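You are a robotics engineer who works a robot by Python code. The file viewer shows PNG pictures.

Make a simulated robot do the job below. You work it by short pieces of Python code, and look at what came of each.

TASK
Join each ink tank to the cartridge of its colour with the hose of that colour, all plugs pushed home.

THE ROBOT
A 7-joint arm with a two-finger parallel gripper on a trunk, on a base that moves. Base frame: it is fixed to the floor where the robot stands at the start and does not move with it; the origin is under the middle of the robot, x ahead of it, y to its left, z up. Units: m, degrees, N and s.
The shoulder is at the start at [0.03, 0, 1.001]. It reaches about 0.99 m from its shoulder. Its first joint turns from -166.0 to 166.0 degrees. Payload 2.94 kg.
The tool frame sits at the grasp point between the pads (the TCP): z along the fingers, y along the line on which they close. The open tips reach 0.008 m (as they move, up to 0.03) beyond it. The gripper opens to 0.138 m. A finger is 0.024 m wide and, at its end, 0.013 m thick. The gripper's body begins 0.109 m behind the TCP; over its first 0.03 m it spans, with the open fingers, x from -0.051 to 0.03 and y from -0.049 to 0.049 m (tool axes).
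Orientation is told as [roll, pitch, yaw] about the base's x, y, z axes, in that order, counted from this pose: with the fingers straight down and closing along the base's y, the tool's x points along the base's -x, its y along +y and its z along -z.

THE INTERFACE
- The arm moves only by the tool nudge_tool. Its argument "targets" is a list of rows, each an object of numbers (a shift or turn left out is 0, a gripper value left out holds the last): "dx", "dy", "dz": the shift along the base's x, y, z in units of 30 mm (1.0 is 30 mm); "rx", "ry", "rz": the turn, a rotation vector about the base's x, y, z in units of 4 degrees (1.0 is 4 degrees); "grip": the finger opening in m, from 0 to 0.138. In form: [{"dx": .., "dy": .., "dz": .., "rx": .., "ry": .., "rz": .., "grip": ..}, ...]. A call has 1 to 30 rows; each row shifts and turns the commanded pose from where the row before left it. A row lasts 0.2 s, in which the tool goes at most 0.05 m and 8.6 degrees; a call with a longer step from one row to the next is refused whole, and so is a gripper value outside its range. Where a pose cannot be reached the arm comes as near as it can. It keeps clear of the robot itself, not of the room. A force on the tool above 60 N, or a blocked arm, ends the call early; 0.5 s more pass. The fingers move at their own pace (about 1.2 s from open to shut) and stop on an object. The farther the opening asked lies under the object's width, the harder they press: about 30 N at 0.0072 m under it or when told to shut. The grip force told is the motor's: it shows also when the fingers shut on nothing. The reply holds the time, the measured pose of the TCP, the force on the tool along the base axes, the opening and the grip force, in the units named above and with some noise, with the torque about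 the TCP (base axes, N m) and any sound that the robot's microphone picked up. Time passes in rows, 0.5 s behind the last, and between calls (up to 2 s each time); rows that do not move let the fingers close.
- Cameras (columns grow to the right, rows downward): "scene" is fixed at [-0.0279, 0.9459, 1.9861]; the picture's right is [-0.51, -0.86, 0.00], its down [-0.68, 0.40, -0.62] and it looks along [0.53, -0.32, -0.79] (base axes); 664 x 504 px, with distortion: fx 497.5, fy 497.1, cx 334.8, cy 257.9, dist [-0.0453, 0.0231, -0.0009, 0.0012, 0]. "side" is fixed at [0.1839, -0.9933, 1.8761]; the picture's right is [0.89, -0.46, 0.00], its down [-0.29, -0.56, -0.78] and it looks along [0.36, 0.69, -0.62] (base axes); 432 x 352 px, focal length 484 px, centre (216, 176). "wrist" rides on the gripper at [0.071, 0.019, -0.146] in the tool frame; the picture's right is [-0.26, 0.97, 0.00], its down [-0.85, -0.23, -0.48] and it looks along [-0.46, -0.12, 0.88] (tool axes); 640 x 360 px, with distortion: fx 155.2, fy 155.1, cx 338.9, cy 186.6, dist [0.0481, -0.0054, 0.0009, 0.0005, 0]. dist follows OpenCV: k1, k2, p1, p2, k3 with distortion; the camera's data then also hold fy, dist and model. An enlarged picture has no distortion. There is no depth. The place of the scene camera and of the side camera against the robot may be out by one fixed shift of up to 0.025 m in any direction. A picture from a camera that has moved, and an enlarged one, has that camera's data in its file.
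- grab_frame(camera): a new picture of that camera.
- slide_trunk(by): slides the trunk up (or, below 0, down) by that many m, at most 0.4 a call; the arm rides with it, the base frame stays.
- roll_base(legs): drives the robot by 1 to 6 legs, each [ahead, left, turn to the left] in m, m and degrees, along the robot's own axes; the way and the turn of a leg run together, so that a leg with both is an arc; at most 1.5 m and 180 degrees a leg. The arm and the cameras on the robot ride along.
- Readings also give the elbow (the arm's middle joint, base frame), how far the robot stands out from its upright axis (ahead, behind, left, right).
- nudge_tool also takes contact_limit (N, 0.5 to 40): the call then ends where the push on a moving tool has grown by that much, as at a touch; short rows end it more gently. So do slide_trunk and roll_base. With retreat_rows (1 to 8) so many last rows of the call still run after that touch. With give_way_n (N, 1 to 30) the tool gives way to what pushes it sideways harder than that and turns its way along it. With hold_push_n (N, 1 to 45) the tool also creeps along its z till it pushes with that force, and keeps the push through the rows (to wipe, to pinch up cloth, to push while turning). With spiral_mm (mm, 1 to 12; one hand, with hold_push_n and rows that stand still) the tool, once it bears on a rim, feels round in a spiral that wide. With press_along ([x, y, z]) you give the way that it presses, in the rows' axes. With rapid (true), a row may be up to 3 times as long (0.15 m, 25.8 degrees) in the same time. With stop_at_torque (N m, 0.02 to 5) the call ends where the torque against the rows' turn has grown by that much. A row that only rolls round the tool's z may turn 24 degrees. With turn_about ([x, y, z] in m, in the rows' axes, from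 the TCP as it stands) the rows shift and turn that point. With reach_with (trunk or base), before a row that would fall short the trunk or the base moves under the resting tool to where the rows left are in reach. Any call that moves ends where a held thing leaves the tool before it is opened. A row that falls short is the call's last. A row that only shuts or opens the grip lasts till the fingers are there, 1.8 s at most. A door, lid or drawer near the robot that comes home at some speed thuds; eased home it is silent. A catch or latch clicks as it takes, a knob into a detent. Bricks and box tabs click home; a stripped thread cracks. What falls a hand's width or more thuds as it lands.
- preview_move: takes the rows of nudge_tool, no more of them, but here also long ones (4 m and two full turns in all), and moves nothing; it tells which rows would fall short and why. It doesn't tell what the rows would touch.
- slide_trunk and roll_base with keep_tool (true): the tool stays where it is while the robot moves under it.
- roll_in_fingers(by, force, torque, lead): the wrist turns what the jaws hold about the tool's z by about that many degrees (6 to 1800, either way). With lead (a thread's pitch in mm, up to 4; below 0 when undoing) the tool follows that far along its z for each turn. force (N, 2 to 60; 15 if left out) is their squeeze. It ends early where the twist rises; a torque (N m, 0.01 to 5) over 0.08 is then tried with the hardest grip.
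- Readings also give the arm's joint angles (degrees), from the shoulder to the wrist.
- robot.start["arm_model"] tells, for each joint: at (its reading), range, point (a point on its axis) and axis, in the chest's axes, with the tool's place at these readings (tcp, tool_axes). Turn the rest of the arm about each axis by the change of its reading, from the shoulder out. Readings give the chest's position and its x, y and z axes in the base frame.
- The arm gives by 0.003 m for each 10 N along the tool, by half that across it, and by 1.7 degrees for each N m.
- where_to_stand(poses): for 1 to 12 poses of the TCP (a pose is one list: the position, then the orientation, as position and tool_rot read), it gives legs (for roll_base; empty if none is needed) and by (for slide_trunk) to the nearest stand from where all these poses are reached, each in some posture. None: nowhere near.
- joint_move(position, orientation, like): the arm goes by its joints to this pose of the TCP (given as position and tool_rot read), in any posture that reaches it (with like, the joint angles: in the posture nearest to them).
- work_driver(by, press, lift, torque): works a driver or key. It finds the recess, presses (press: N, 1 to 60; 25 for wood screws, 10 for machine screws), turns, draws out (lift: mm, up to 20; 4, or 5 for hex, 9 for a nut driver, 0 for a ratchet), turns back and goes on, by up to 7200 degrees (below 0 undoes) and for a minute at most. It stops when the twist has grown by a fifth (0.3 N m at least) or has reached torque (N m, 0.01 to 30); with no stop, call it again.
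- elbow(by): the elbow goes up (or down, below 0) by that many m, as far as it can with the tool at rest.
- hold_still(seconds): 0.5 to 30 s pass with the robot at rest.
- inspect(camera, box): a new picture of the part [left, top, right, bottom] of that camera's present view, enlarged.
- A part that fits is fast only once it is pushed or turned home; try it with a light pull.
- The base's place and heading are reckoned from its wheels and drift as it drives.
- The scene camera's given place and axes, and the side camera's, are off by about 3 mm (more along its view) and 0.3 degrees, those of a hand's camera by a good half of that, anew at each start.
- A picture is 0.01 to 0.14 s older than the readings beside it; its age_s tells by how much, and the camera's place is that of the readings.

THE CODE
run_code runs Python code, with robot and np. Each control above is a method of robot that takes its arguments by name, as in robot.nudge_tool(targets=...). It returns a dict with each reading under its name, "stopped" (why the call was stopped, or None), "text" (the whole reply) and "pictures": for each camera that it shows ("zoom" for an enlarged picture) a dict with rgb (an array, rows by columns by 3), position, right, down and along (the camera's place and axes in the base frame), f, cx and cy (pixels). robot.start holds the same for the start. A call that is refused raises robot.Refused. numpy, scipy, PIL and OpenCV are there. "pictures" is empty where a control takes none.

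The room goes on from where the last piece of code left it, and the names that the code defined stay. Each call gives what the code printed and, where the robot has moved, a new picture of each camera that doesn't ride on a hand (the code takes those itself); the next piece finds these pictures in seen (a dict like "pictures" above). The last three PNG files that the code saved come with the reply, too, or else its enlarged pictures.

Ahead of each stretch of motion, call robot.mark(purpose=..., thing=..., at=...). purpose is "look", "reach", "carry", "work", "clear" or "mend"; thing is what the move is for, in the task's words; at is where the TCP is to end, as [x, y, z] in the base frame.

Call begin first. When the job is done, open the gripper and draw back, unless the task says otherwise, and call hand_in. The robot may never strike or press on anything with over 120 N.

Request:
begin()

```text
The code runs in /workdir/runs/start0.
t: 0.0
position: [0.4251, -0.0769, 1.1085]
tool_rot: [0.1, -0.1, 0.0]
force: [0.6, 0.1, 0.0]
torque: [0.01, 0.0, -0.01]
width: 0.1381
grip_force: 0.1
joint angles: [15.8, 2.8, 5.0, 89.3, -0.3, 87.9, -10.8]
elbow: [0.0825, -0.0095, 1.3614]
trunk travel left (down, up): [-0.222, 0.232]
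robot x, y, heading: [-0.0005, 0.0003, -0.0]
stands out: [0.477, 0.283, 0.283, 0.283]
chest position: [-0.0004, 0.0008, 1.0017]
chest axes: [[1.0, 0.0, 0.0], [0.0, 1.0, 0.0], [0.0, 0.0, 1.0]]
at 0 s; pictures: scene, side
```

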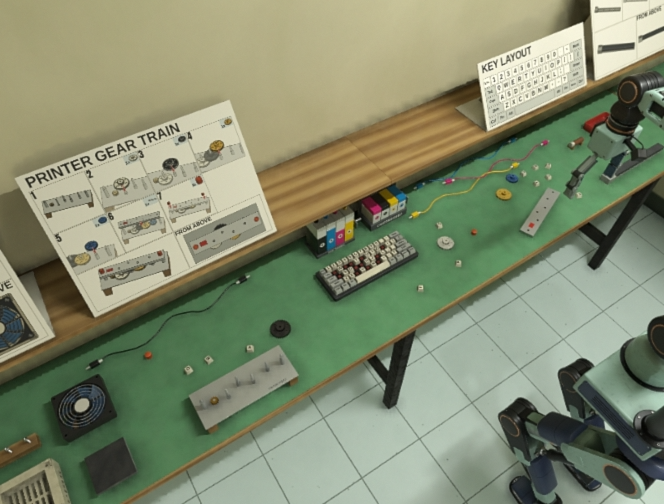

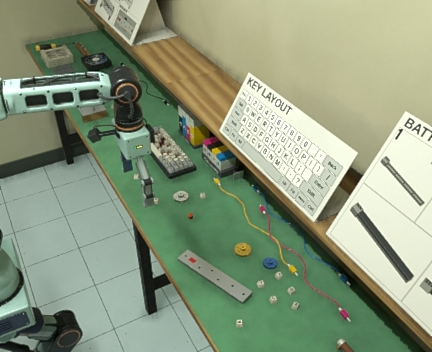

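```python
print(robot.start.keys())
print(robot.start['text'])
print(robot.start['arm_model'])
from PIL import Image
def save(p,name): Image.fromarray(p['rgb']).save(name)
r=robot.inspect(camera='scene',box=[295,170,425,270]); z1=r['pictures']['zoom']; print({k:v for k,v in z1.items() if k!='rgb'}, z1['rgb'].shape)
r=robot.inspect(camera='side',box=[165,95,265,195]); z2=r['pictures']['zoom']
r=robot.grab_frame(camera='wrist'); w0=r['pictures']['wrist']
save(z1,'a.png');save(z2,'b.png');save(w0,'c.png')
print({k:v for k,v in w0.items() if k!='rgb'})
```

```text
dict_keys(['stopped', 'text', 't', 'position', 'tool_rot', 'force', 'torque', 'width', 'grip_force', 'joint angles', 'elbow', 'trunk travel left (down, up)', 'robot x, y, heading', 'stands out', 'chest position', 'chest axes', 'pictures', 'arm_model'])
t: 0.0
position: [0.4251, -0.0769, 1.1085]
tool_rot: [0.1, -0.1, 0.0]
force: [0.6, 0.1, 0.0]
torque: [0.01, 0.0, -0.01]
width: 0.1381
grip_force: 0.1
joint angles: [15.8, 2.8, 5.0, 89.3, -0.3, 87.9, -10.8]
elbow: [0.0825, -0.0095, 1.3614]
trunk travel left (down, up): [-0.222, 0.232]
robot x, y, heading: [-0.0005, 0.0003, -0.0]
stands out: [0.477, 0.283, 0.283, 0.283]
chest position: [-0.0004, 0.0008, 1.0017]
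chest axes: [[1.0, 0.0, 0.0], [0.0, 1.0, 0.0], [0.0, 0.0, 1.0]]
{'at': [15.84, 2.84, 5.04, 89.26, -0.26, 87.9, -10.8], 'range': [[-164.0, 164.0], [-84.0, 118.0], [-147.0, 147.0], [2.0, 147.0], [-164.0, 164.0], [-115.0, 115.0], [-172.0, 172.0]], 'point': [[0.03, 0.0, -0.14], [0.03, 0.0, 0.0], [0.0352, -0.0015, 0.1079], [0.0808, -0.0113, 0.3579], [0.1919, -0.0326, 0.3879], [0.4255, -0.0772, 0.3792], [0.4255, -0.0772, 0.3092]], 'axis': [[0.0, 0.0, -1.0], [0.2729, 0.962, 0.0], [0.0478, -0.0135, 0.9988], [0.1875, 0.9822, 0.0044], [0.9816, -0.1872, -0.0366], [0.1874, 0.9823, -0.0002], [0.0, -0.0002, -1.0]], 'slides': [False, False, False, False, False, False, False], 'tcp': [0.4255, -0.0773, 0.1072], 'tool_axes': [[-1.0, 0.0, 0.0], [0.0, 1.0, -0.0002], [0.0, -0.0002, -1.0]]}
{'position': array([-0.0279,  0.9459,  1.9861]), 'right': array([-0.5112, -0.8594,  0.    ]), 'down': array([-0.6751,  0.4016, -0.6189]), 'along': array([ 0.5319, -0.3164, -0.7855]), 'f': 2503.7, 'cx': 205.1, 'cy': 443.4, 'age_s': 0.11} (504, 664, 3)
{'position': array([ 0.3561, -0.0585,  1.2551]), 'right': array([ 2.615e-01,  9.652e-01, -2.000e-04]), 'down': array([ 0.8481, -0.2297,  0.4775]), 'along': array([ 0.4608, -0.1251, -0.8786]), 'f': 155.2, 'cx': 338.9, 'cy': 186.6, 'fy': 155.1, 'dist': array([ 0.0481, -0.0054,  0.0009,  0.0005,  0.    ]), 'model': 'radial', 'age_s': 0.114}
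at 0 s; pictures: a.png, b.png, c.png
```

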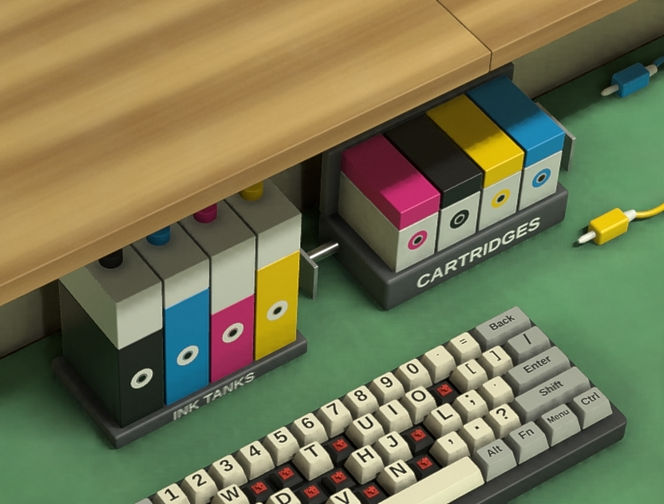

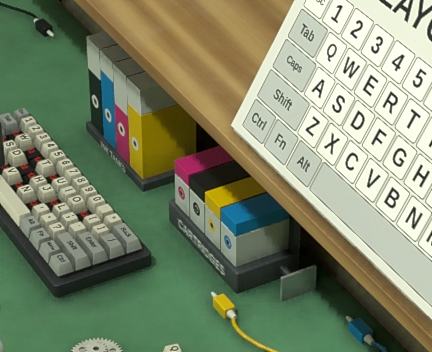

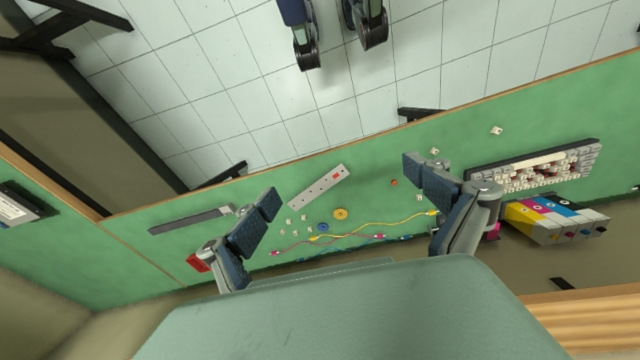

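```python
def zoom(cam,box,name=None):
    p=robot.inspect(camera=cam,box=[int(b) for b in box])['pictures']['zoom']
    if name: save(p,name)
    return p
z3=zoom('scene',[400,115,560,235],'a.png')
z4=zoom('side',[200,160,370,330],'b.png')
z5=zoom('scene',[75,250,265,390],'c.png')
```

```text
at 0 s; pictures: a.png, b.png, c.png
```

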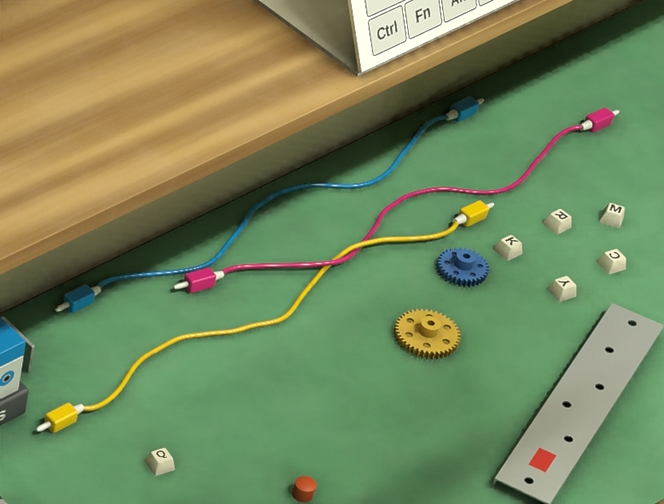

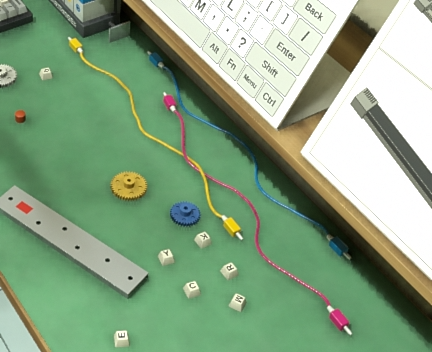

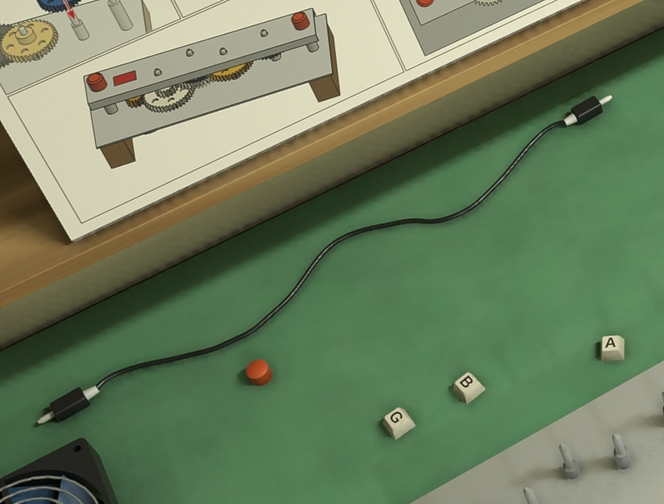

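```python
import cv2
def ray(p,u,v):
    if 'dist' in p and p.get('dist') is not None and np.any(np.array(p['dist'])!=0):
        K=np.array([[p['f'],0,p['cx']],[0,p.get('fy',p['f']),p['cy']],[0,0,1]])
        x,y=cv2.undistortPointsIter(np.array([[[u,v]]],float),K,np.array(p['dist'],float),None,None,(3,100,1e-10))[0,0]
    else:
        x=(u-p['cx'])/p['f'];y=(v-p['cy'])/p.get('fy',p['f'])
    d=np.array(p['right'])*x+np.array(p['down'])*y+np.array(p['along'])
    return np.array(p['position'],float),d/np.linalg.norm(d)
def proj(p,X):
    X=np.atleast_2d(np.array(X,float))-np.array(p['position'])
    c=np.stack([X@np.array(p['right']),X@np.array(p['down']),X@np.array(p['along'])],1)
    K=np.array([[p['f'],0,p['cx']],[0,p.get('fy',p['f']),p['cy']],[0,0,1]])
    d=np.array(p['dist'],float) if p.get('dist') is not None else np.zeros(5)
    return cv2.projectPoints(c,np.zeros(3),np.zeros(3),K,d)[0][:,0].squeeze()
def tri(*obs):
    A=np.zeros((3,3));b=np.zeros(3);rs=[]
    for p,u,v in obs:
        o,d=ray(p,u,v);M=np.eye(3)-np.outer(d,d);A+=M;b+=M@o;rs.append((o,M))
    X=np.linalg.solve(A,b)
    return X,[float(np.linalg.norm(M@(X-o))) for o,M in rs]
def onz(p,u,v,z):
    o,d=ray(p,u,v);return o+d*(z-o[2])/d[2]
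np.set_printoptions(precision=4,suppress=True,linewidth=150)
def big(p,name,s=2,box=None):
    im=Image.fromarray(p['rgb'])
    if box: im=im.crop(box)
    im.resize((int(im.width*s),int(im.height*s)),Image.BICUBIC).save(name)
sT=zoom('scene',[300,200,380,261],'a.png')
sC=zoom('scene',[350,175,430,236],'b.png')
dT=zoom('side',[172,100,244,159]);big(dT,'c.png')
print(robot.start['pictures']['scene'].keys())
```

```text
dict_keys(['position', 'right', 'down', 'along', 'f', 'cx', 'cy', 'fy', 'dist', 'model', 'age_s', 'rgb'])
at 0 s; pictures: a.png, b.png, c.png
```

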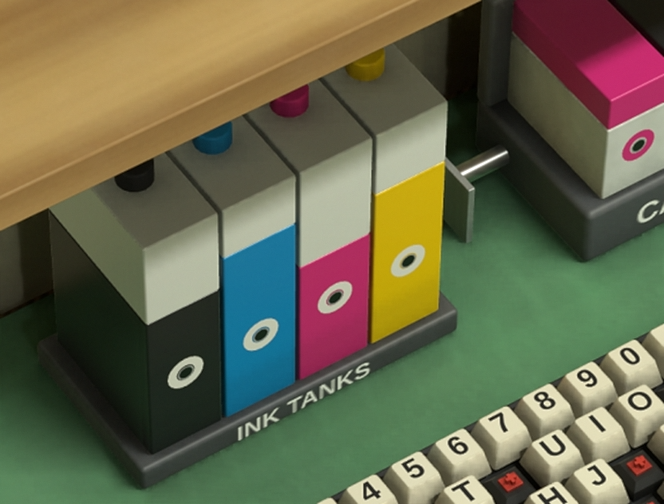

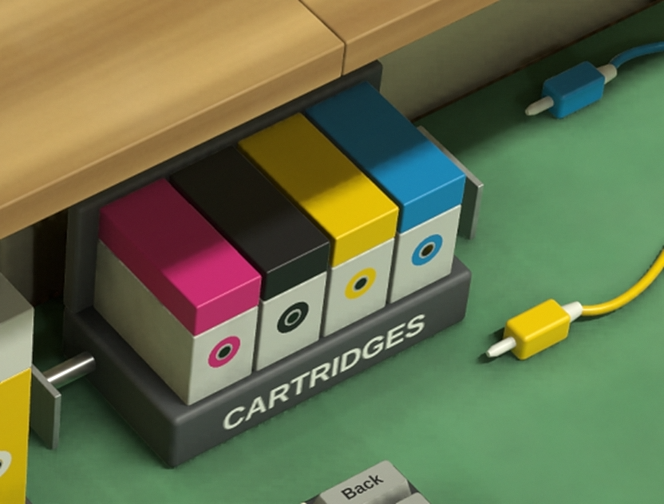

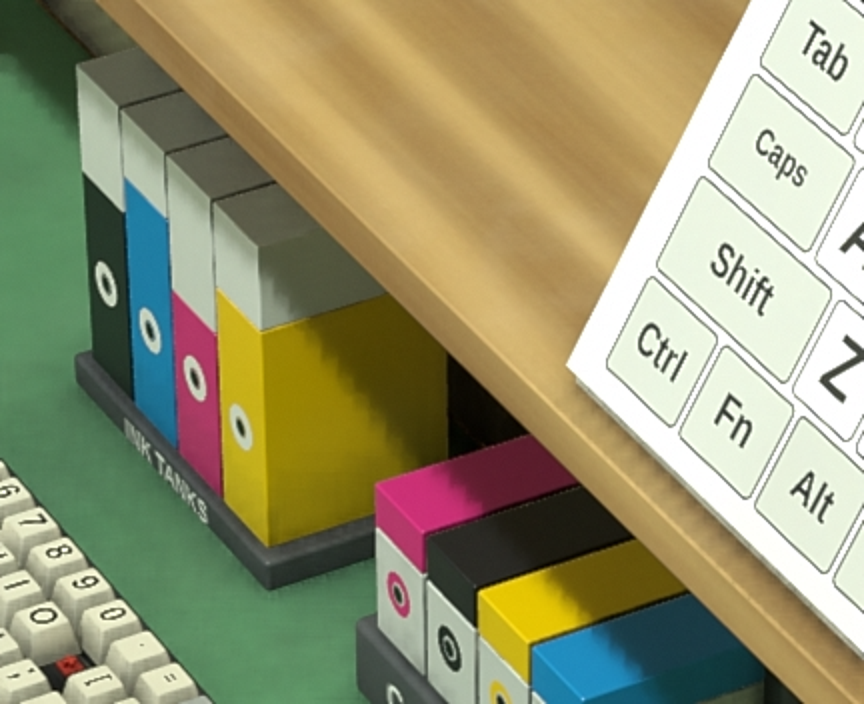

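```python
dC=zoom('side',[195,132,267,191]);big(dC,'a.png')
dH=zoom('side',[235,175,307,234]);big(dH,'b.png')
dE=zoom('side',[280,255,360,328]);big(dE,'c.png')
print(dC['rgb'].shape,dE['rgb'].shape)
```

```text
(352, 432, 3) (352, 432, 3)
at 0 s; pictures: a.png, b.png, c.png
```

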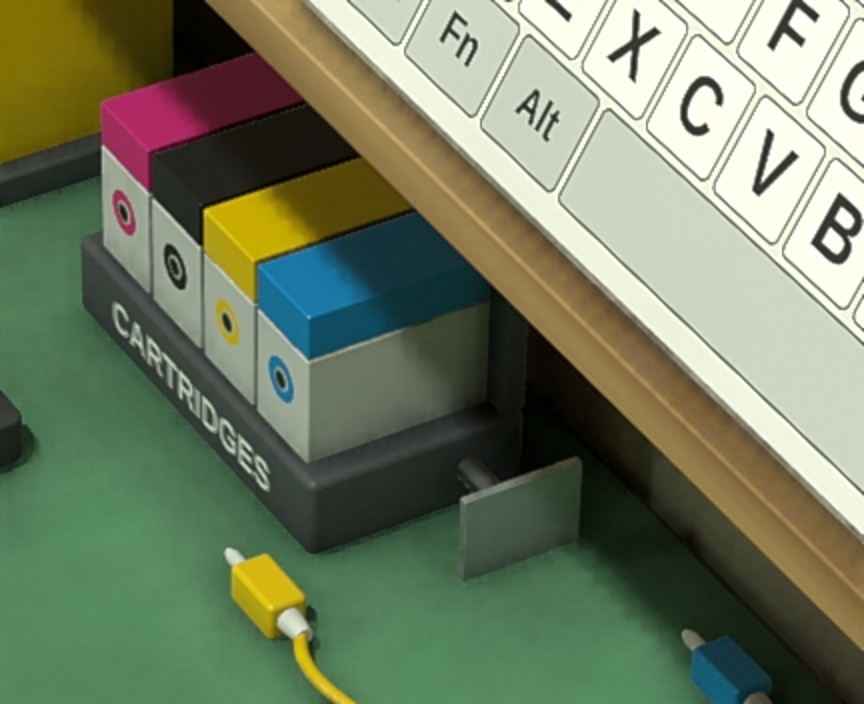

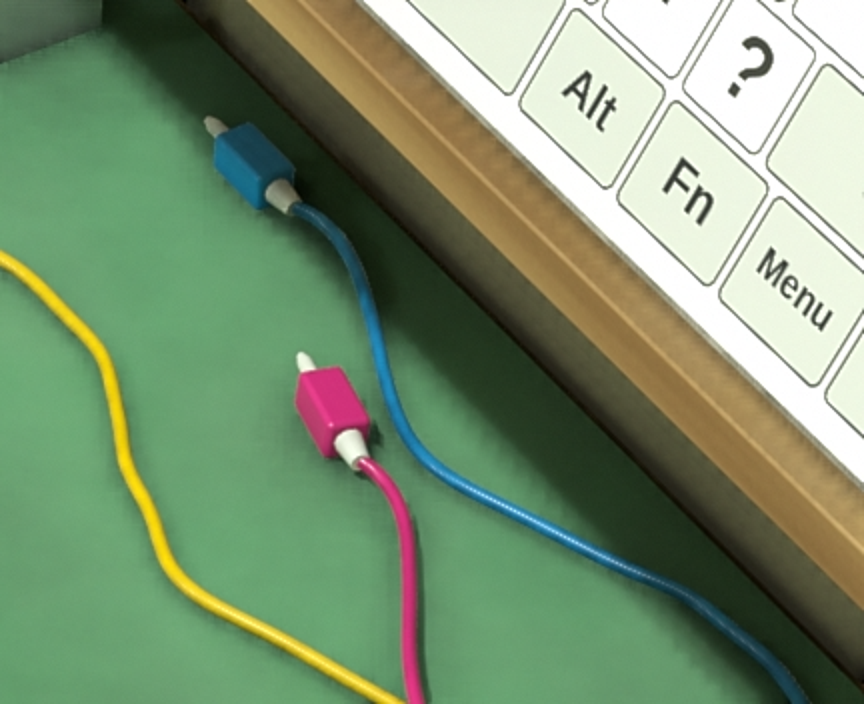

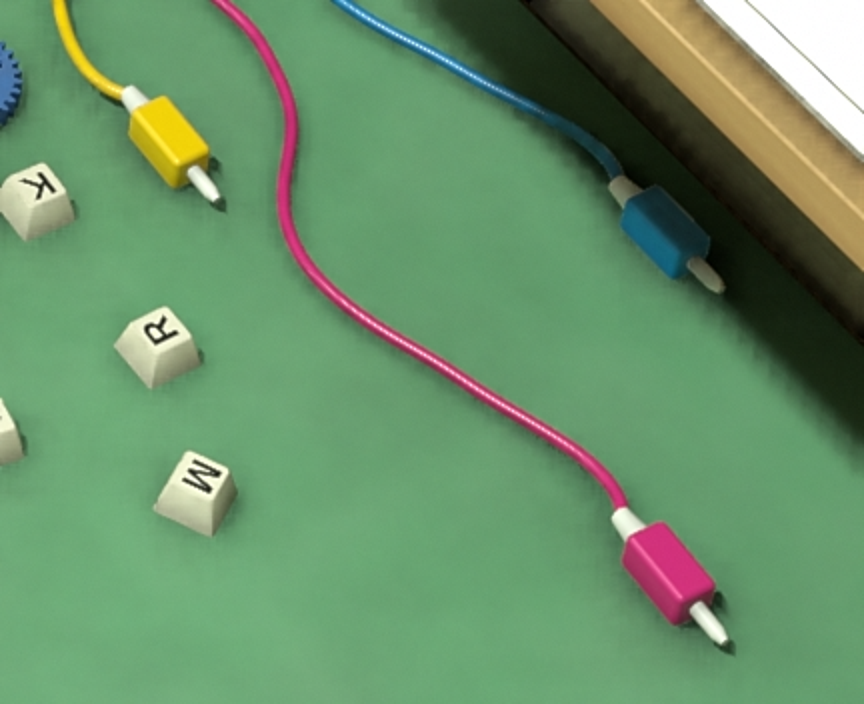

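```python
h=lambda u,v:((u+.5)/2-.5,(v+.5)/2-.5)
P={}
for n,a,b in [('Tk',(185.5,372.5),(105.5,283.5)),('Tc',(261,334.5),(150,330)),('Tm',(335,297.5),(195,377.5)),('Ty',(407.5,261),(240.5,427))]:
    X,e=tri((sT,*a),(dT,*h(*b)));P[n]=X;print(n,X,e)
for n,a,b in [('Cm',(224.5,352),(124,212)),('Ck',(293,317.5),(175,265.5)),('Cy',(360.5,284),(227,321.5)),('Cc',(427,250),(280.5,378))]:
    X,e=tri((sC,*a),(dC,*h(*b)));P[n]=X;print(n,X,e)
print('ytip',tri((sC,488,354),(dC,*h(228,551))))
print('ycone end',tri((sC,581,309),(dC,*h(303,634))))
print('btip',tri((sC,527,112),(dC,*h(686,633))))
print('cart base front right bottom',tri((sC,464,316),(dC,*h(313,551))))
print('cart top front right',tri((sC,465,176),(dC,*h(309,317))))
print('cart top front left',tri((sC,194,305),(dC,*h(103,102))))
print('tank top front left',tri((sT,144,248),(dT,*h(77,65))))
print('tank top front right',tri((sT,446,99),(dT,*h(258,247))))
print('tank base fr bottom',tri((sT,455,331),(dT,*h(271,589))))
sE=zoom('scene',[485,125,565,186],'a.png')
sH=zoom('scene',[400,165,480,226],'b.png')
sG=zoom('scene',[545,100,664,215],'c.png')
```

```text
Tk [0.7958 0.4977 0.8546] [0.0024301358966654922, 0.002430135896665967]
Tc [0.7973 0.4655 0.8547] [0.0024335806269417575, 0.002433580626941764]
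Tm [0.7987 0.4335 0.8547] [0.0024501226432833974, 0.002450122643283272]
Ty [0.8001 0.4016 0.8545] [0.0026706817903581898, 0.0026706817903579044]
Cm [0.8046 0.2973 0.8547] [0.0028335773106741265, 0.002833577310673888]
Ck [0.806  0.2653 0.8548] [0.0028544674925639548, 0.0028544674925639344]
Cy [0.8073 0.2334 0.8547] [0.002943883832649477, 0.002943883832649272]
Cc [0.8087 0.2014 0.8549] [0.0030868778356830683, 0.0030868778356828567]
ytip (array([0.7831, 0.1848, 0.8111]), [0.003220695222812155, 0.0032206952228121056])
ycone end (array([0.784 , 0.1397, 0.8119]), [0.002699804242887753, 0.0026998042428880526])
btip (array([0.8843, 0.0915, 0.8106]), [0.003447805928913392, 0.0034478059289135216])
cart base front right bottom (array([0.8077, 0.1781, 0.8067]), [0.0030440915755556132, 0.0030440915755555])
cart top front right (array([0.8102, 0.1869, 0.886 ]), [0.0028926345641241925, 0.0028926345641240264])
cart top front left (array([0.8058, 0.3122, 0.8863]), [0.0034455598061742102, 0.0034455598061742076])
tank top front left (array([0.7961, 0.5121, 0.9295]), [0.002678453620570605, 0.0026784536205707696])
tank top front right (array([0.8018, 0.3864, 0.9298]), [0.0030990256297128466, 0.003099025629712963])
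tank base fr bottom (array([0.7987, 0.3805, 0.8047]), [0.0018941163568486769, 0.001894116356848646])
at 0 s; pictures: a.png, b.png, c.png
```

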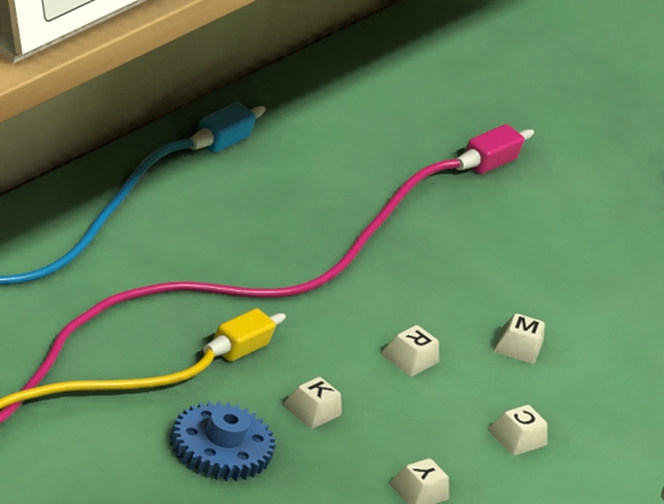

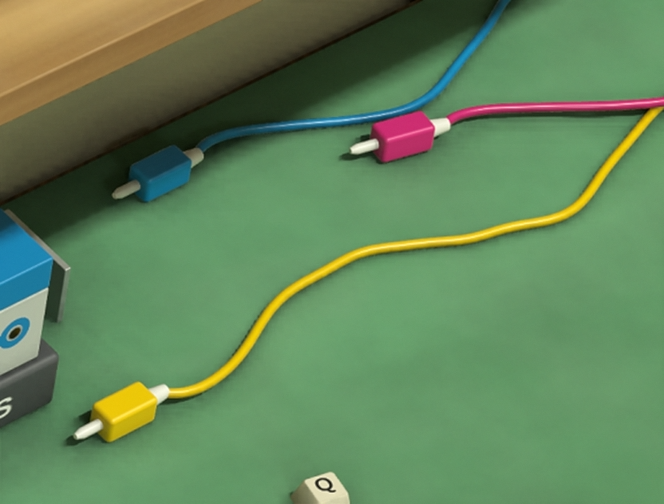

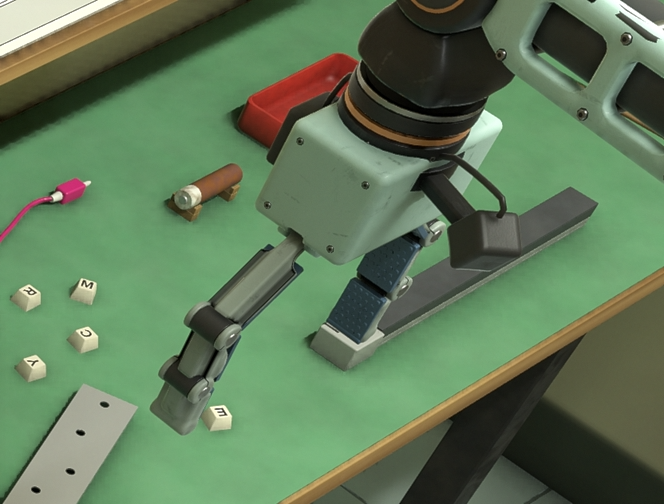

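```python
dG=zoom('side',[70,105,190,215]);big(dG,'a.png')
sG2=zoom('scene',[555,140,635,201],'b.png')
big(robot.start['pictures']['side'],'c.png',2.5)
```

```text
at 0 s; pictures: a.png, b.png, c.png
```

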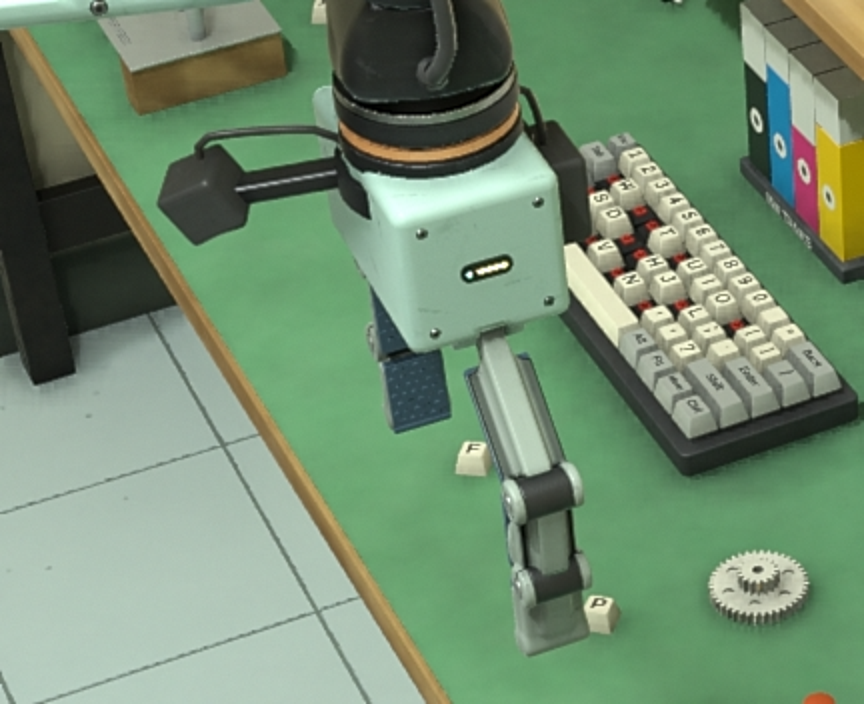

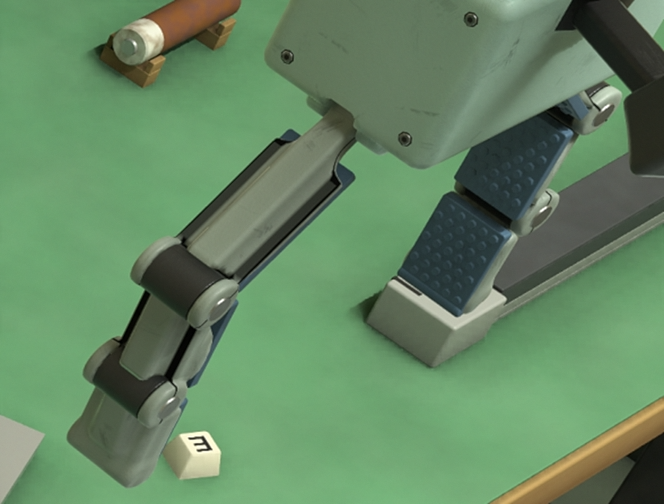

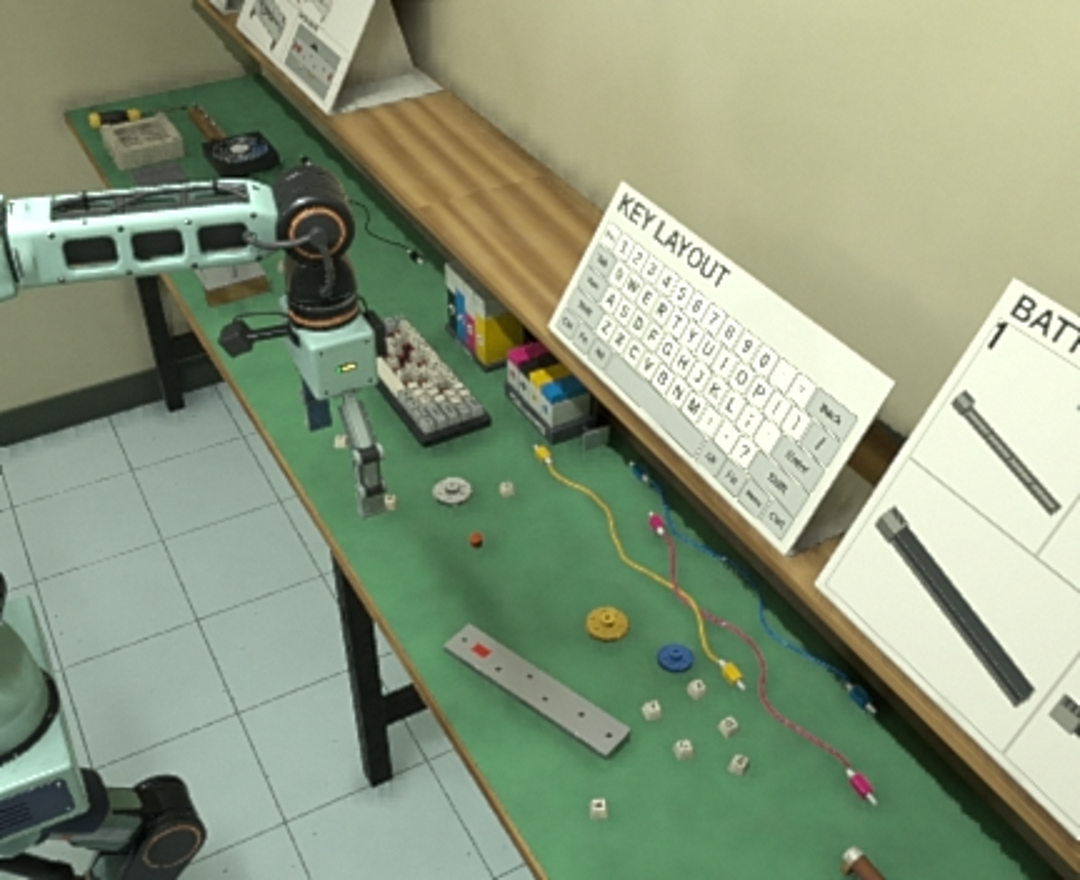

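```python
def plane(p,a,b):
    o,d1=ray(p,*a);_,d2=ray(p,*b);n=np.cross(d1,d2);n/=np.linalg.norm(n);return n,n@o
def line2(pl1,pl2,ys):
    out=[]
    for y in ys:
        out.append(np.linalg.solve(np.array([pl1[0],pl2[0],[0,1,0]]),[pl1[1],pl2[1],y]))
    return np.array(out)
S0=robot.start['pictures']['scene'];D0=robot.start['pictures']['side']
# shelf lower front edge
pl1=plane(sC,(0,238),(497,0)); pl2=plane(dC,h(205,0),h(864,650))
print('shelf lower edge',line2(pl1,pl2,[-.3,0,.3,.6,1.0]))
pl1=plane(sC,(0,203),(432,0)); pl2=plane(dC,h(243,0),h(864,598))
print('shelf upper edge',line2(pl1,pl2,[-.3,0,.3,.6,1.0]))
q=lambda u,v:((u+.5)/2.5-.5,(v+.5)/2.5-.5)
print('poster BL',tri((S0,487,131),(D0,*q(549,327))))
print('poster TL',tri((S0,477,64),(D0,*q(623,182))))
print('poster TR',tri((S0,583,23),(D0,*q(893,382))))
print('poster BR',tri((S0,586,85),(D0,*q(785,553))))
# back edge of bench
pl1=plane(sH,(0,205),(425,0)); pl2=plane(dH,h(180,0),h(864,688))
print('back edge',line2(pl1,pl2,[-.3,0,.3]))
# gripper finger tip centre (far finger in scene = -y finger; near finger in side = -y)
print('finger -y pad tip corner(-x)',tri((sG2,459,315),(dG,*h(521,640))))
print('finger +y pad tip', tri((sG2,150,470),(dG,*h(395,432))))
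print('screws', tri((sG2,287,57),(sG,273,226)))
for n,a,b in [('y2tip',(284,316),(219,200)),('y2cone',(209,348),(126,92)),('m2tip',(533,132),(725,642)),('m2cone',(461,162),(619,513)),('b2tip',(264,109),(722,289)),('b2cone',(193,141),(614,182))]:
    print(n,tri((sE,*a),(dE,*h(*b))))
for n,a,b in [('b1tip',(113,195),(208,120)),('b1cone',(202,154),(294,206)),('m1tip',(351,150),(301,353)),('m1cone',(449,124),(362,462))]:
    print(n,tri((sH,*a),(dH,*h(*b))))
zt=0.804
for n,a in [('k1tip',(611,97)),('k1cone',(564,122)),('k2tip',(38,421)),('k2cone',(98,389))]:
    print(n,onz(z5,*a,0.811))
for a in [(125,503),(400,338),(560,240),(660,180)]: print('front edge',onz(S0,*a,zt))
for a in [(315,274),(335,300),(418,256),(398,232)]: print('keyboard',onz(S0,*a,zt+.015))
print('kb back key',tri((z1,516,307),(z2,123,220)))
```

```text
shelf lower edge [[ 0.5958 -0.3     1.2753]
 [ 0.596   0.      1.2578]
 [ 0.5962  0.3     1.2402]
 [ 0.5964  0.6     1.2227]
 [ 0.5967  1.      1.1993]]
shelf upper edge [[ 0.6235 -0.3     1.2478]
 [ 0.579   0.      1.2875]
 [ 0.5345  0.3     1.3272]
 [ 0.4899  0.6     1.3669]
 [ 0.4306  1.      1.4199]]
poster BL (array([0.715 , 0.0151, 1.1306]), [0.003789178989894313, 0.0037891789898946214])
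poster TL (array([0.8049, 0.0186, 1.2866]), [0.0037141494375512703, 0.003714149437551561])
poster TR (array([ 0.8212, -0.3997,  1.2862]), [0.003190043102709928, 0.0031900431027097526])
poster BR (array([ 0.7337, -0.4025,  1.13  ]), [0.0035974615927471688, 0.003597461592747279])
back edge [[ 0.8139 -0.3     0.9569]
 [ 0.808   0.      0.9483]
 [ 0.8022  0.3     0.9397]]
finger -y pad tip corner(-x) (array([ 0.4234, -0.1581,  1.1082]), [0.002973048211376444, 0.0029730482113763477])
finger +y pad tip (array([ 0.4229, -0.0185,  1.1092]), [0.003904557407094977, 0.0039045574070948486])
screws (array([-0.0279,  0.9459,  1.9861]), [4.591081062912887e-14, 4.571471724725779e-14])
y2tip (array([ 0.7964, -0.3105,  0.8106]), [0.004068224377665158, 0.004068224377665097])
y2cone (array([ 0.7949, -0.2651,  0.813 ]), [0.004912708456272637, 0.004912708456272635])
m2tip (array([ 0.8308, -0.496 ,  0.8107]), [0.004577650923023642, 0.004577650923023544])
m2cone (array([ 0.8311, -0.4509,  0.8118]), [0.004694278762579897, 0.004694278762579788])
b2tip (array([ 0.9059, -0.4028,  0.8106]), [0.004204004892107205, 0.004204004892107546])
b2cone (array([ 0.9037, -0.3576,  0.8114]), [0.005054372958059596, 0.005054372958059752])
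b1tip (array([0.8844, 0.0917, 0.8107]), [0.0037524065922747876, 0.0037524065922750374])
b1cone (array([0.8852, 0.0461, 0.8118]), [0.0030963158519193793, 0.0030963158519193346])
m1tip (array([ 0.8549, -0.0081,  0.812 ]), [0.003451098082271848, 0.0034510980822718283])
m1cone (array([ 0.8467, -0.0532,  0.812 ]), [0.0033045174897494293, 0.0033045174897495186])
k1tip [0.8382 0.7212 0.811 ]
k1cone [0.8346 0.7663 0.811 ]
k2tip [0.7833 1.2141 0.811 ]
k2cone [0.7868 1.1689 0.811 ]
front edge [0.4169 1.2203 0.804 ]
front edge [0.4471 0.4595 0.804 ]
front edge [ 0.4729 -0.1733  0.804 ]
front edge [ 0.4885 -0.6868  0.804 ]
keyboard [0.7405 0.5559 0.819 ]
keyboard [0.633  0.5521 0.819 ]
keyboard [0.6411 0.2578 0.819 ]
keyboard [0.7501 0.254  0.819 ]
kb back key (array([0.7289, 0.2779, 0.8569]), [0.0017189225614024828, 0.001718922561402228])
at 0 s; pictures: none, as the robot has not moved
```

```python
wA=zoom('wrist',[480,160,640,310]);big(wA,'a.png',1.6)
wB=zoom('wrist',[240,170,460,294]);big(wB,'b.png',1.6)
sL=zoom('scene',[340,170,664,504],'c.png')
for a in [(0,203),(432,0)]: print(onz(sC,*a,1.130))
for a in [h(243,0),h(864,598)]: print(onz(dC,*a,1.130))
def onplane(p,u,v,n,X0):
    o,d=ray(p,u,v);n=np.array(n,float);return o+d*((np.array(X0)-o)@n)/(d@n)
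nrm=np.array([np.cos(np.radians(2.5)),np.sin(np.radians(2.5)),0])
print(onplane(sC,0,238,nrm,onz(sC,0,203,1.130)),onplane(dC,*h(864,650),nrm,onz(dC,*h(864,598),1.130)))
print('back',onz(sH,0,205,.804),onz(sH,425,0,.804))
```

```text
[0.6877 0.478  1.13  ]
[0.6942 0.3185 1.13  ]
[0.6971 0.0114 1.13  ]
[ 0.7094 -0.2422  1.13  ]
[0.6877 0.4776 1.1152] [ 0.7095 -0.2437  1.1173]
back [0.9135 0.1291 0.804 ] [ 0.9231 -0.1022  0.804 ]
at 0 s; pictures: a.png, b.png, c.png
```

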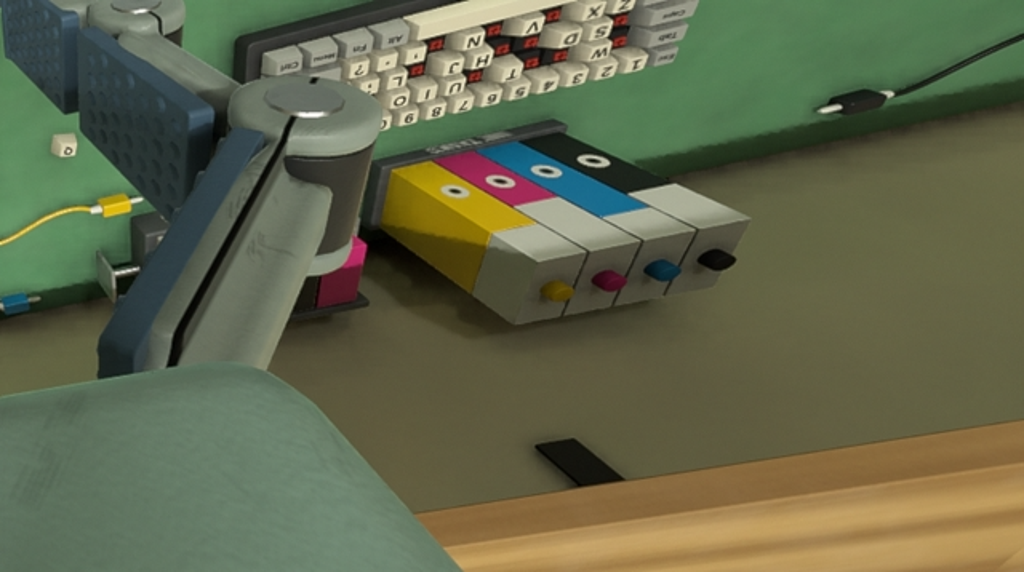

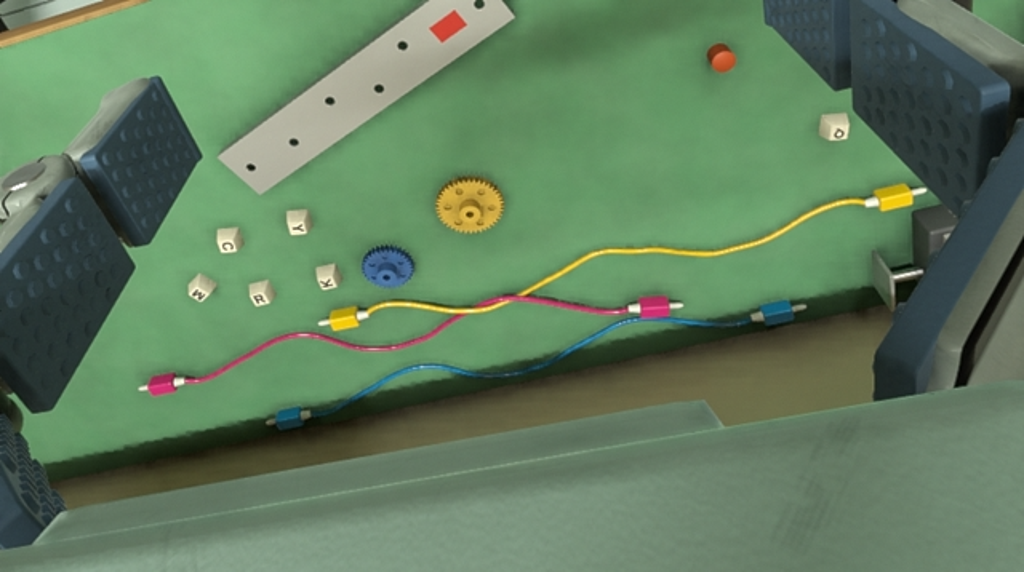

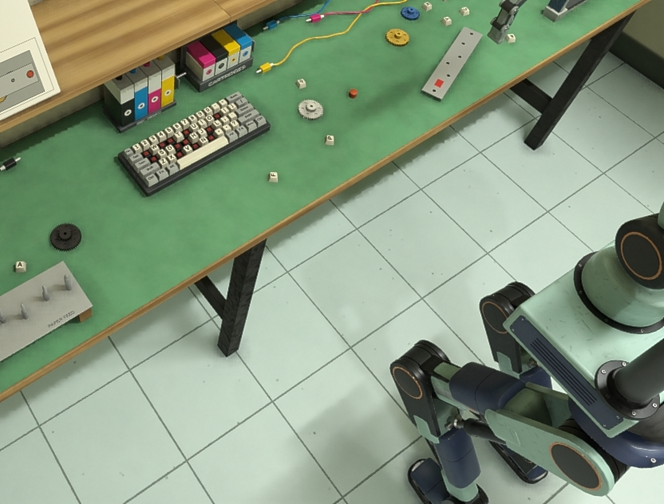

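```python
sW=zoom('scene',[290,100,450,221],'a.png')
c1=zoom('scene',[462,160,502,190]);c2=zoom('side',[255,220,290,249]);c3=zoom('wrist',[325,222,369,247])
im=Image.new('RGB',(1100,870));im.paste(Image.fromarray(c1['rgb']),(0,0));im.paste(Image.fromarray(c2['rgb']),(664,0));im.paste(Image.fromarray(c3['rgb']),(0,505));im.save('b.png')
g=lambda u,v,s=1.6:((u+.5)/s-.5,(v+.5)/s-.5)
print('leg1',onz(sL,227,356,0.008),onz(sL,239,348,.008),onz(sL,218,341,.008),'leg2',onz(sL,530,150,0.008),onz(sL,540,146,0.008))
# offset of fixed cameras from wrist rays
obs=[(P['Tk'],wA,g(593,160)),(P['Tc'],wA,g(546,171)),(P['Tm'],wA,g(499.5,181)),(P['Ty'],wA,g(454,191)),
([0.7831,0.1848,0.8111],wB,g(926,191)),([0.8844,0.0917,0.8107],wB,g(806,307)),([0.8549,-0.0081,0.812],wB,g(683,305)),([0.7964,-0.3105,0.8106],wB,g(319,322)),([0.8308,-0.496,0.8107],wB,g(139,388)),([0.9059,-0.4028,0.8106],wB,g(267,422))]
A=np.zeros((3,3));b=np.zeros(3)
for X,p,uv in obs:
    o,d=ray(p,*uv);M=np.eye(3)-np.outer(d,d);A+=M;b+=M@(np.array(X)-o)
off=np.linalg.solve(A,b);print('off',off)
for X,p,uv in obs:
    o,d=ray(p,*uv);M=np.eye(3)-np.outer(d,d);print(M@(np.array(X)-off-o))
wF=zoom('wrist',[160,100,540,314]);big(wF,'c.png',1.6)
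```

```text
leg1 [0.5213 0.3607 0.008 ] [0.523  0.3191 0.008 ] [0.5696 0.3578 0.008 ] leg2 [ 0.5869 -0.9164  0.008 ] [ 0.5814 -0.9585  0.008 ]
off [ 0.0075 -0.0066  0.0045]
[ 0.0002 -0.0001  0.0002]
[-0.     -0.     -0.0001]
[0.     0.0001 0.0001]
[-0.0002  0.0002  0.0001]
[-0.001  -0.0001 -0.001 ]
[-0.0005  0.     -0.0006]
[ 0.0001 -0.0003  0.0001]
[ 0.0006 -0.0004  0.0008]
[ 0.0003  0.0004 -0.0001]
[0.0005 0.0002 0.0004]
at 0 s; pictures: a.png, b.png, c.png
```

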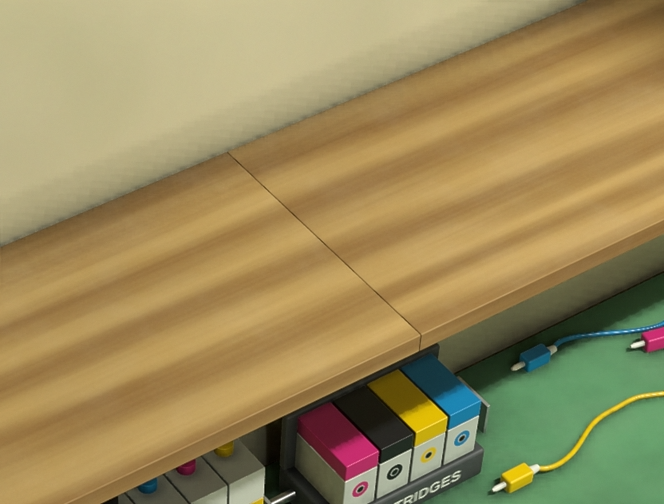

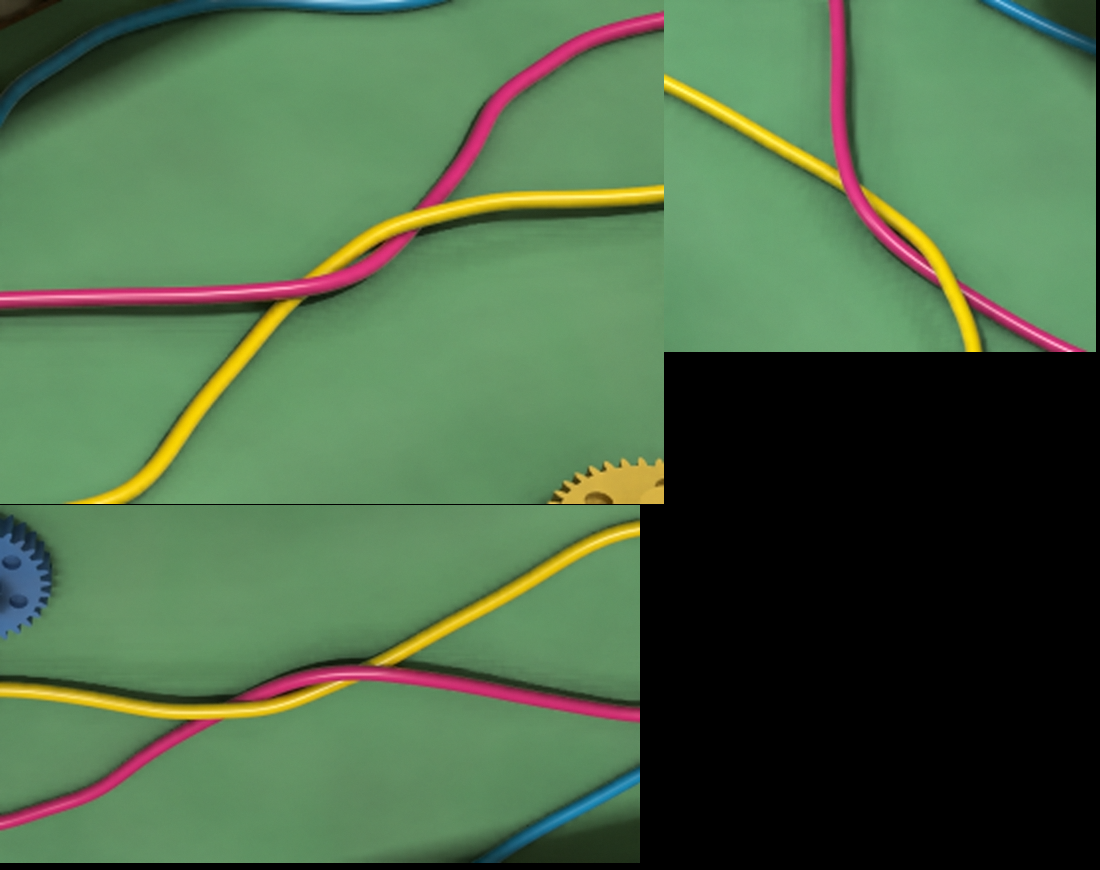

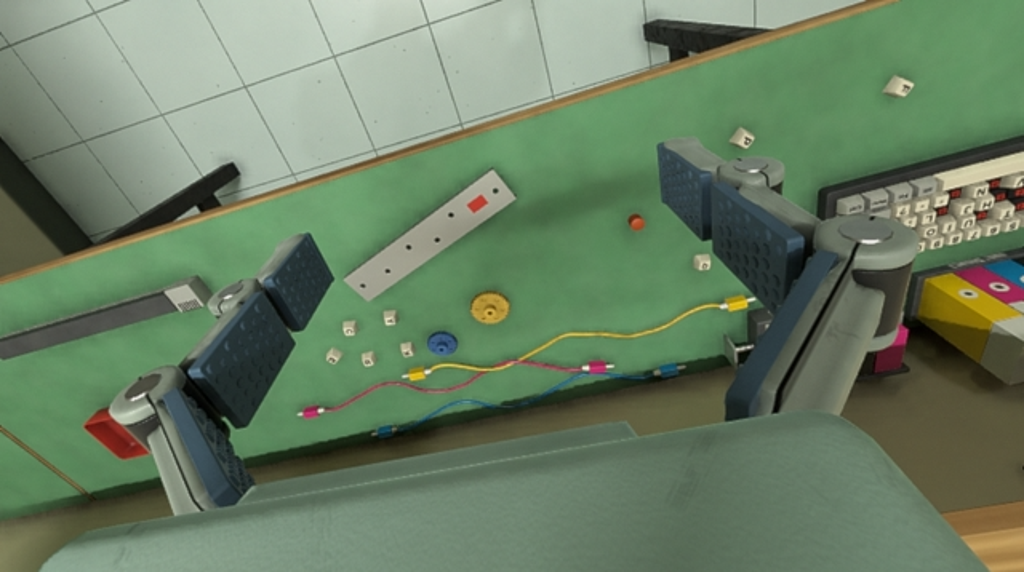

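```python
print('wall via shelf',onz(sW,230,152,1.130),onz(sW,0,246,1.13),onz(sW,575,0,1.13),'seam front',onz(sW,420,336,1.13))
def ortho(p,x0,x1,y0,y1,z,res=0.0007,off=np.zeros(3)):
    xs=np.arange(x1,x0,-res);ys=np.arange(y1,y0,-res)
    X,Y=np.meshgrid(xs,ys,indexing='ij')
    pts=np.stack([X.ravel(),Y.ravel(),np.full(X.size,z)],1)+off-np.array(p['position'])
    c=np.stack([pts@np.array(p['right']),pts@np.array(p['down']),pts@np.array(p['along'])],1)
    x=c[:,0]/c[:,2];y=c[:,1]/c[:,2]
    if p.get('dist') is not None:
        k1,k2,p1,p2,k3=p['dist'];r2=x*x+y*y;f=1+k1*r2+k2*r2*r2
        x,y=x*f+2*p1*x*y+p2*(r2+2*x*x),y*f+p1*(r2+2*y*y)+2*p2*x*y
    u=x*p['f']+p['cx'];v=y*p.get('fy',p['f'])+p['cy'];u[c[:,2]<=0]=-9
    return cv2.remap(p['rgb'],u.reshape(X.shape).astype('f'),v.reshape(X.shape).astype('f'),cv2.INTER_CUBIC)
def grid(im,x0,x1,y0,y1,res,step=0.05):
    im=im.copy();ov=im.copy()
    for x in np.arange(np.ceil(x0/step)*step,x1,step):
        r=int(round((x1-x)/res));cv2.line(ov,(0,r),(im.shape[1],r),(255,255,255),1)
    for y in np.arange(np.ceil(y0/step)*step,y1,step):
        c=int(round((y1-y)/res));cv2.line(ov,(c,0),(c,im.shape[0]),(255,255,255),1)
    im=cv2.addWeighted(im,.75,ov,.25,0)
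    for x in np.arange(np.ceil(x0/step)*step,x1,step):
        r=int(round((x1-x)/res));cv2.putText(im,'%.2f'%x,(2,r-2),0,.4,(255,255,255),1)
    for y in np.arange(np.ceil(y0/step)*step,y1,step):
        c=int(round((y1-y)/res));cv2.putText(im,'%.2f'%y,(c+2,12),0,.4,(255,255,255),1)
    return im
def topview(p,box,z,res,name,off=np.zeros(3),step=.05):
    Image.fromarray(grid(ortho(p,*box,z,res,off),*box,res,step)).save(name)
topview(wB,(0.6,0.96,-0.53,0.25),0.803,0.0006,'a.png')
tcp0=np.array(robot.start['position'])
def totool0(X): d=X-off-tcp0;return np.array([-d[0],d[1],-d[2]])
print('cam cable top',totool0(tri((sG,501,214),(dG,*h(200,152)))[0]))
print('knuckle2 -y, -x end',totool0(tri((sG2,604,110),(dG,*h(508,500)))[0]))
print('knuckle1 -y, -x end',totool0(tri((sG2,544,212),(dG,*h(518,590)))[0]))
dA=zoom('side',[0,55,180,202]);big(dA,'b.png')
sA=zoom('scene',[540,60,664,200],'c.png')
```

```text
wall via shelf [0.8998 0.3603 1.13  ] [0.8942 0.5336 1.13  ] [0.9198 0.0612 1.13  ] seam front [0.6913 0.3533 1.13  ]
cam cable top [ 0.0751  0.0163 -0.1766]
knuckle2 -y, -x end [ 0.0107 -0.0877 -0.0731]
knuckle1 -y, -x end [ 0.011  -0.0885 -0.0321]
at 0 s; pictures: a.png, b.png, c.png
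```

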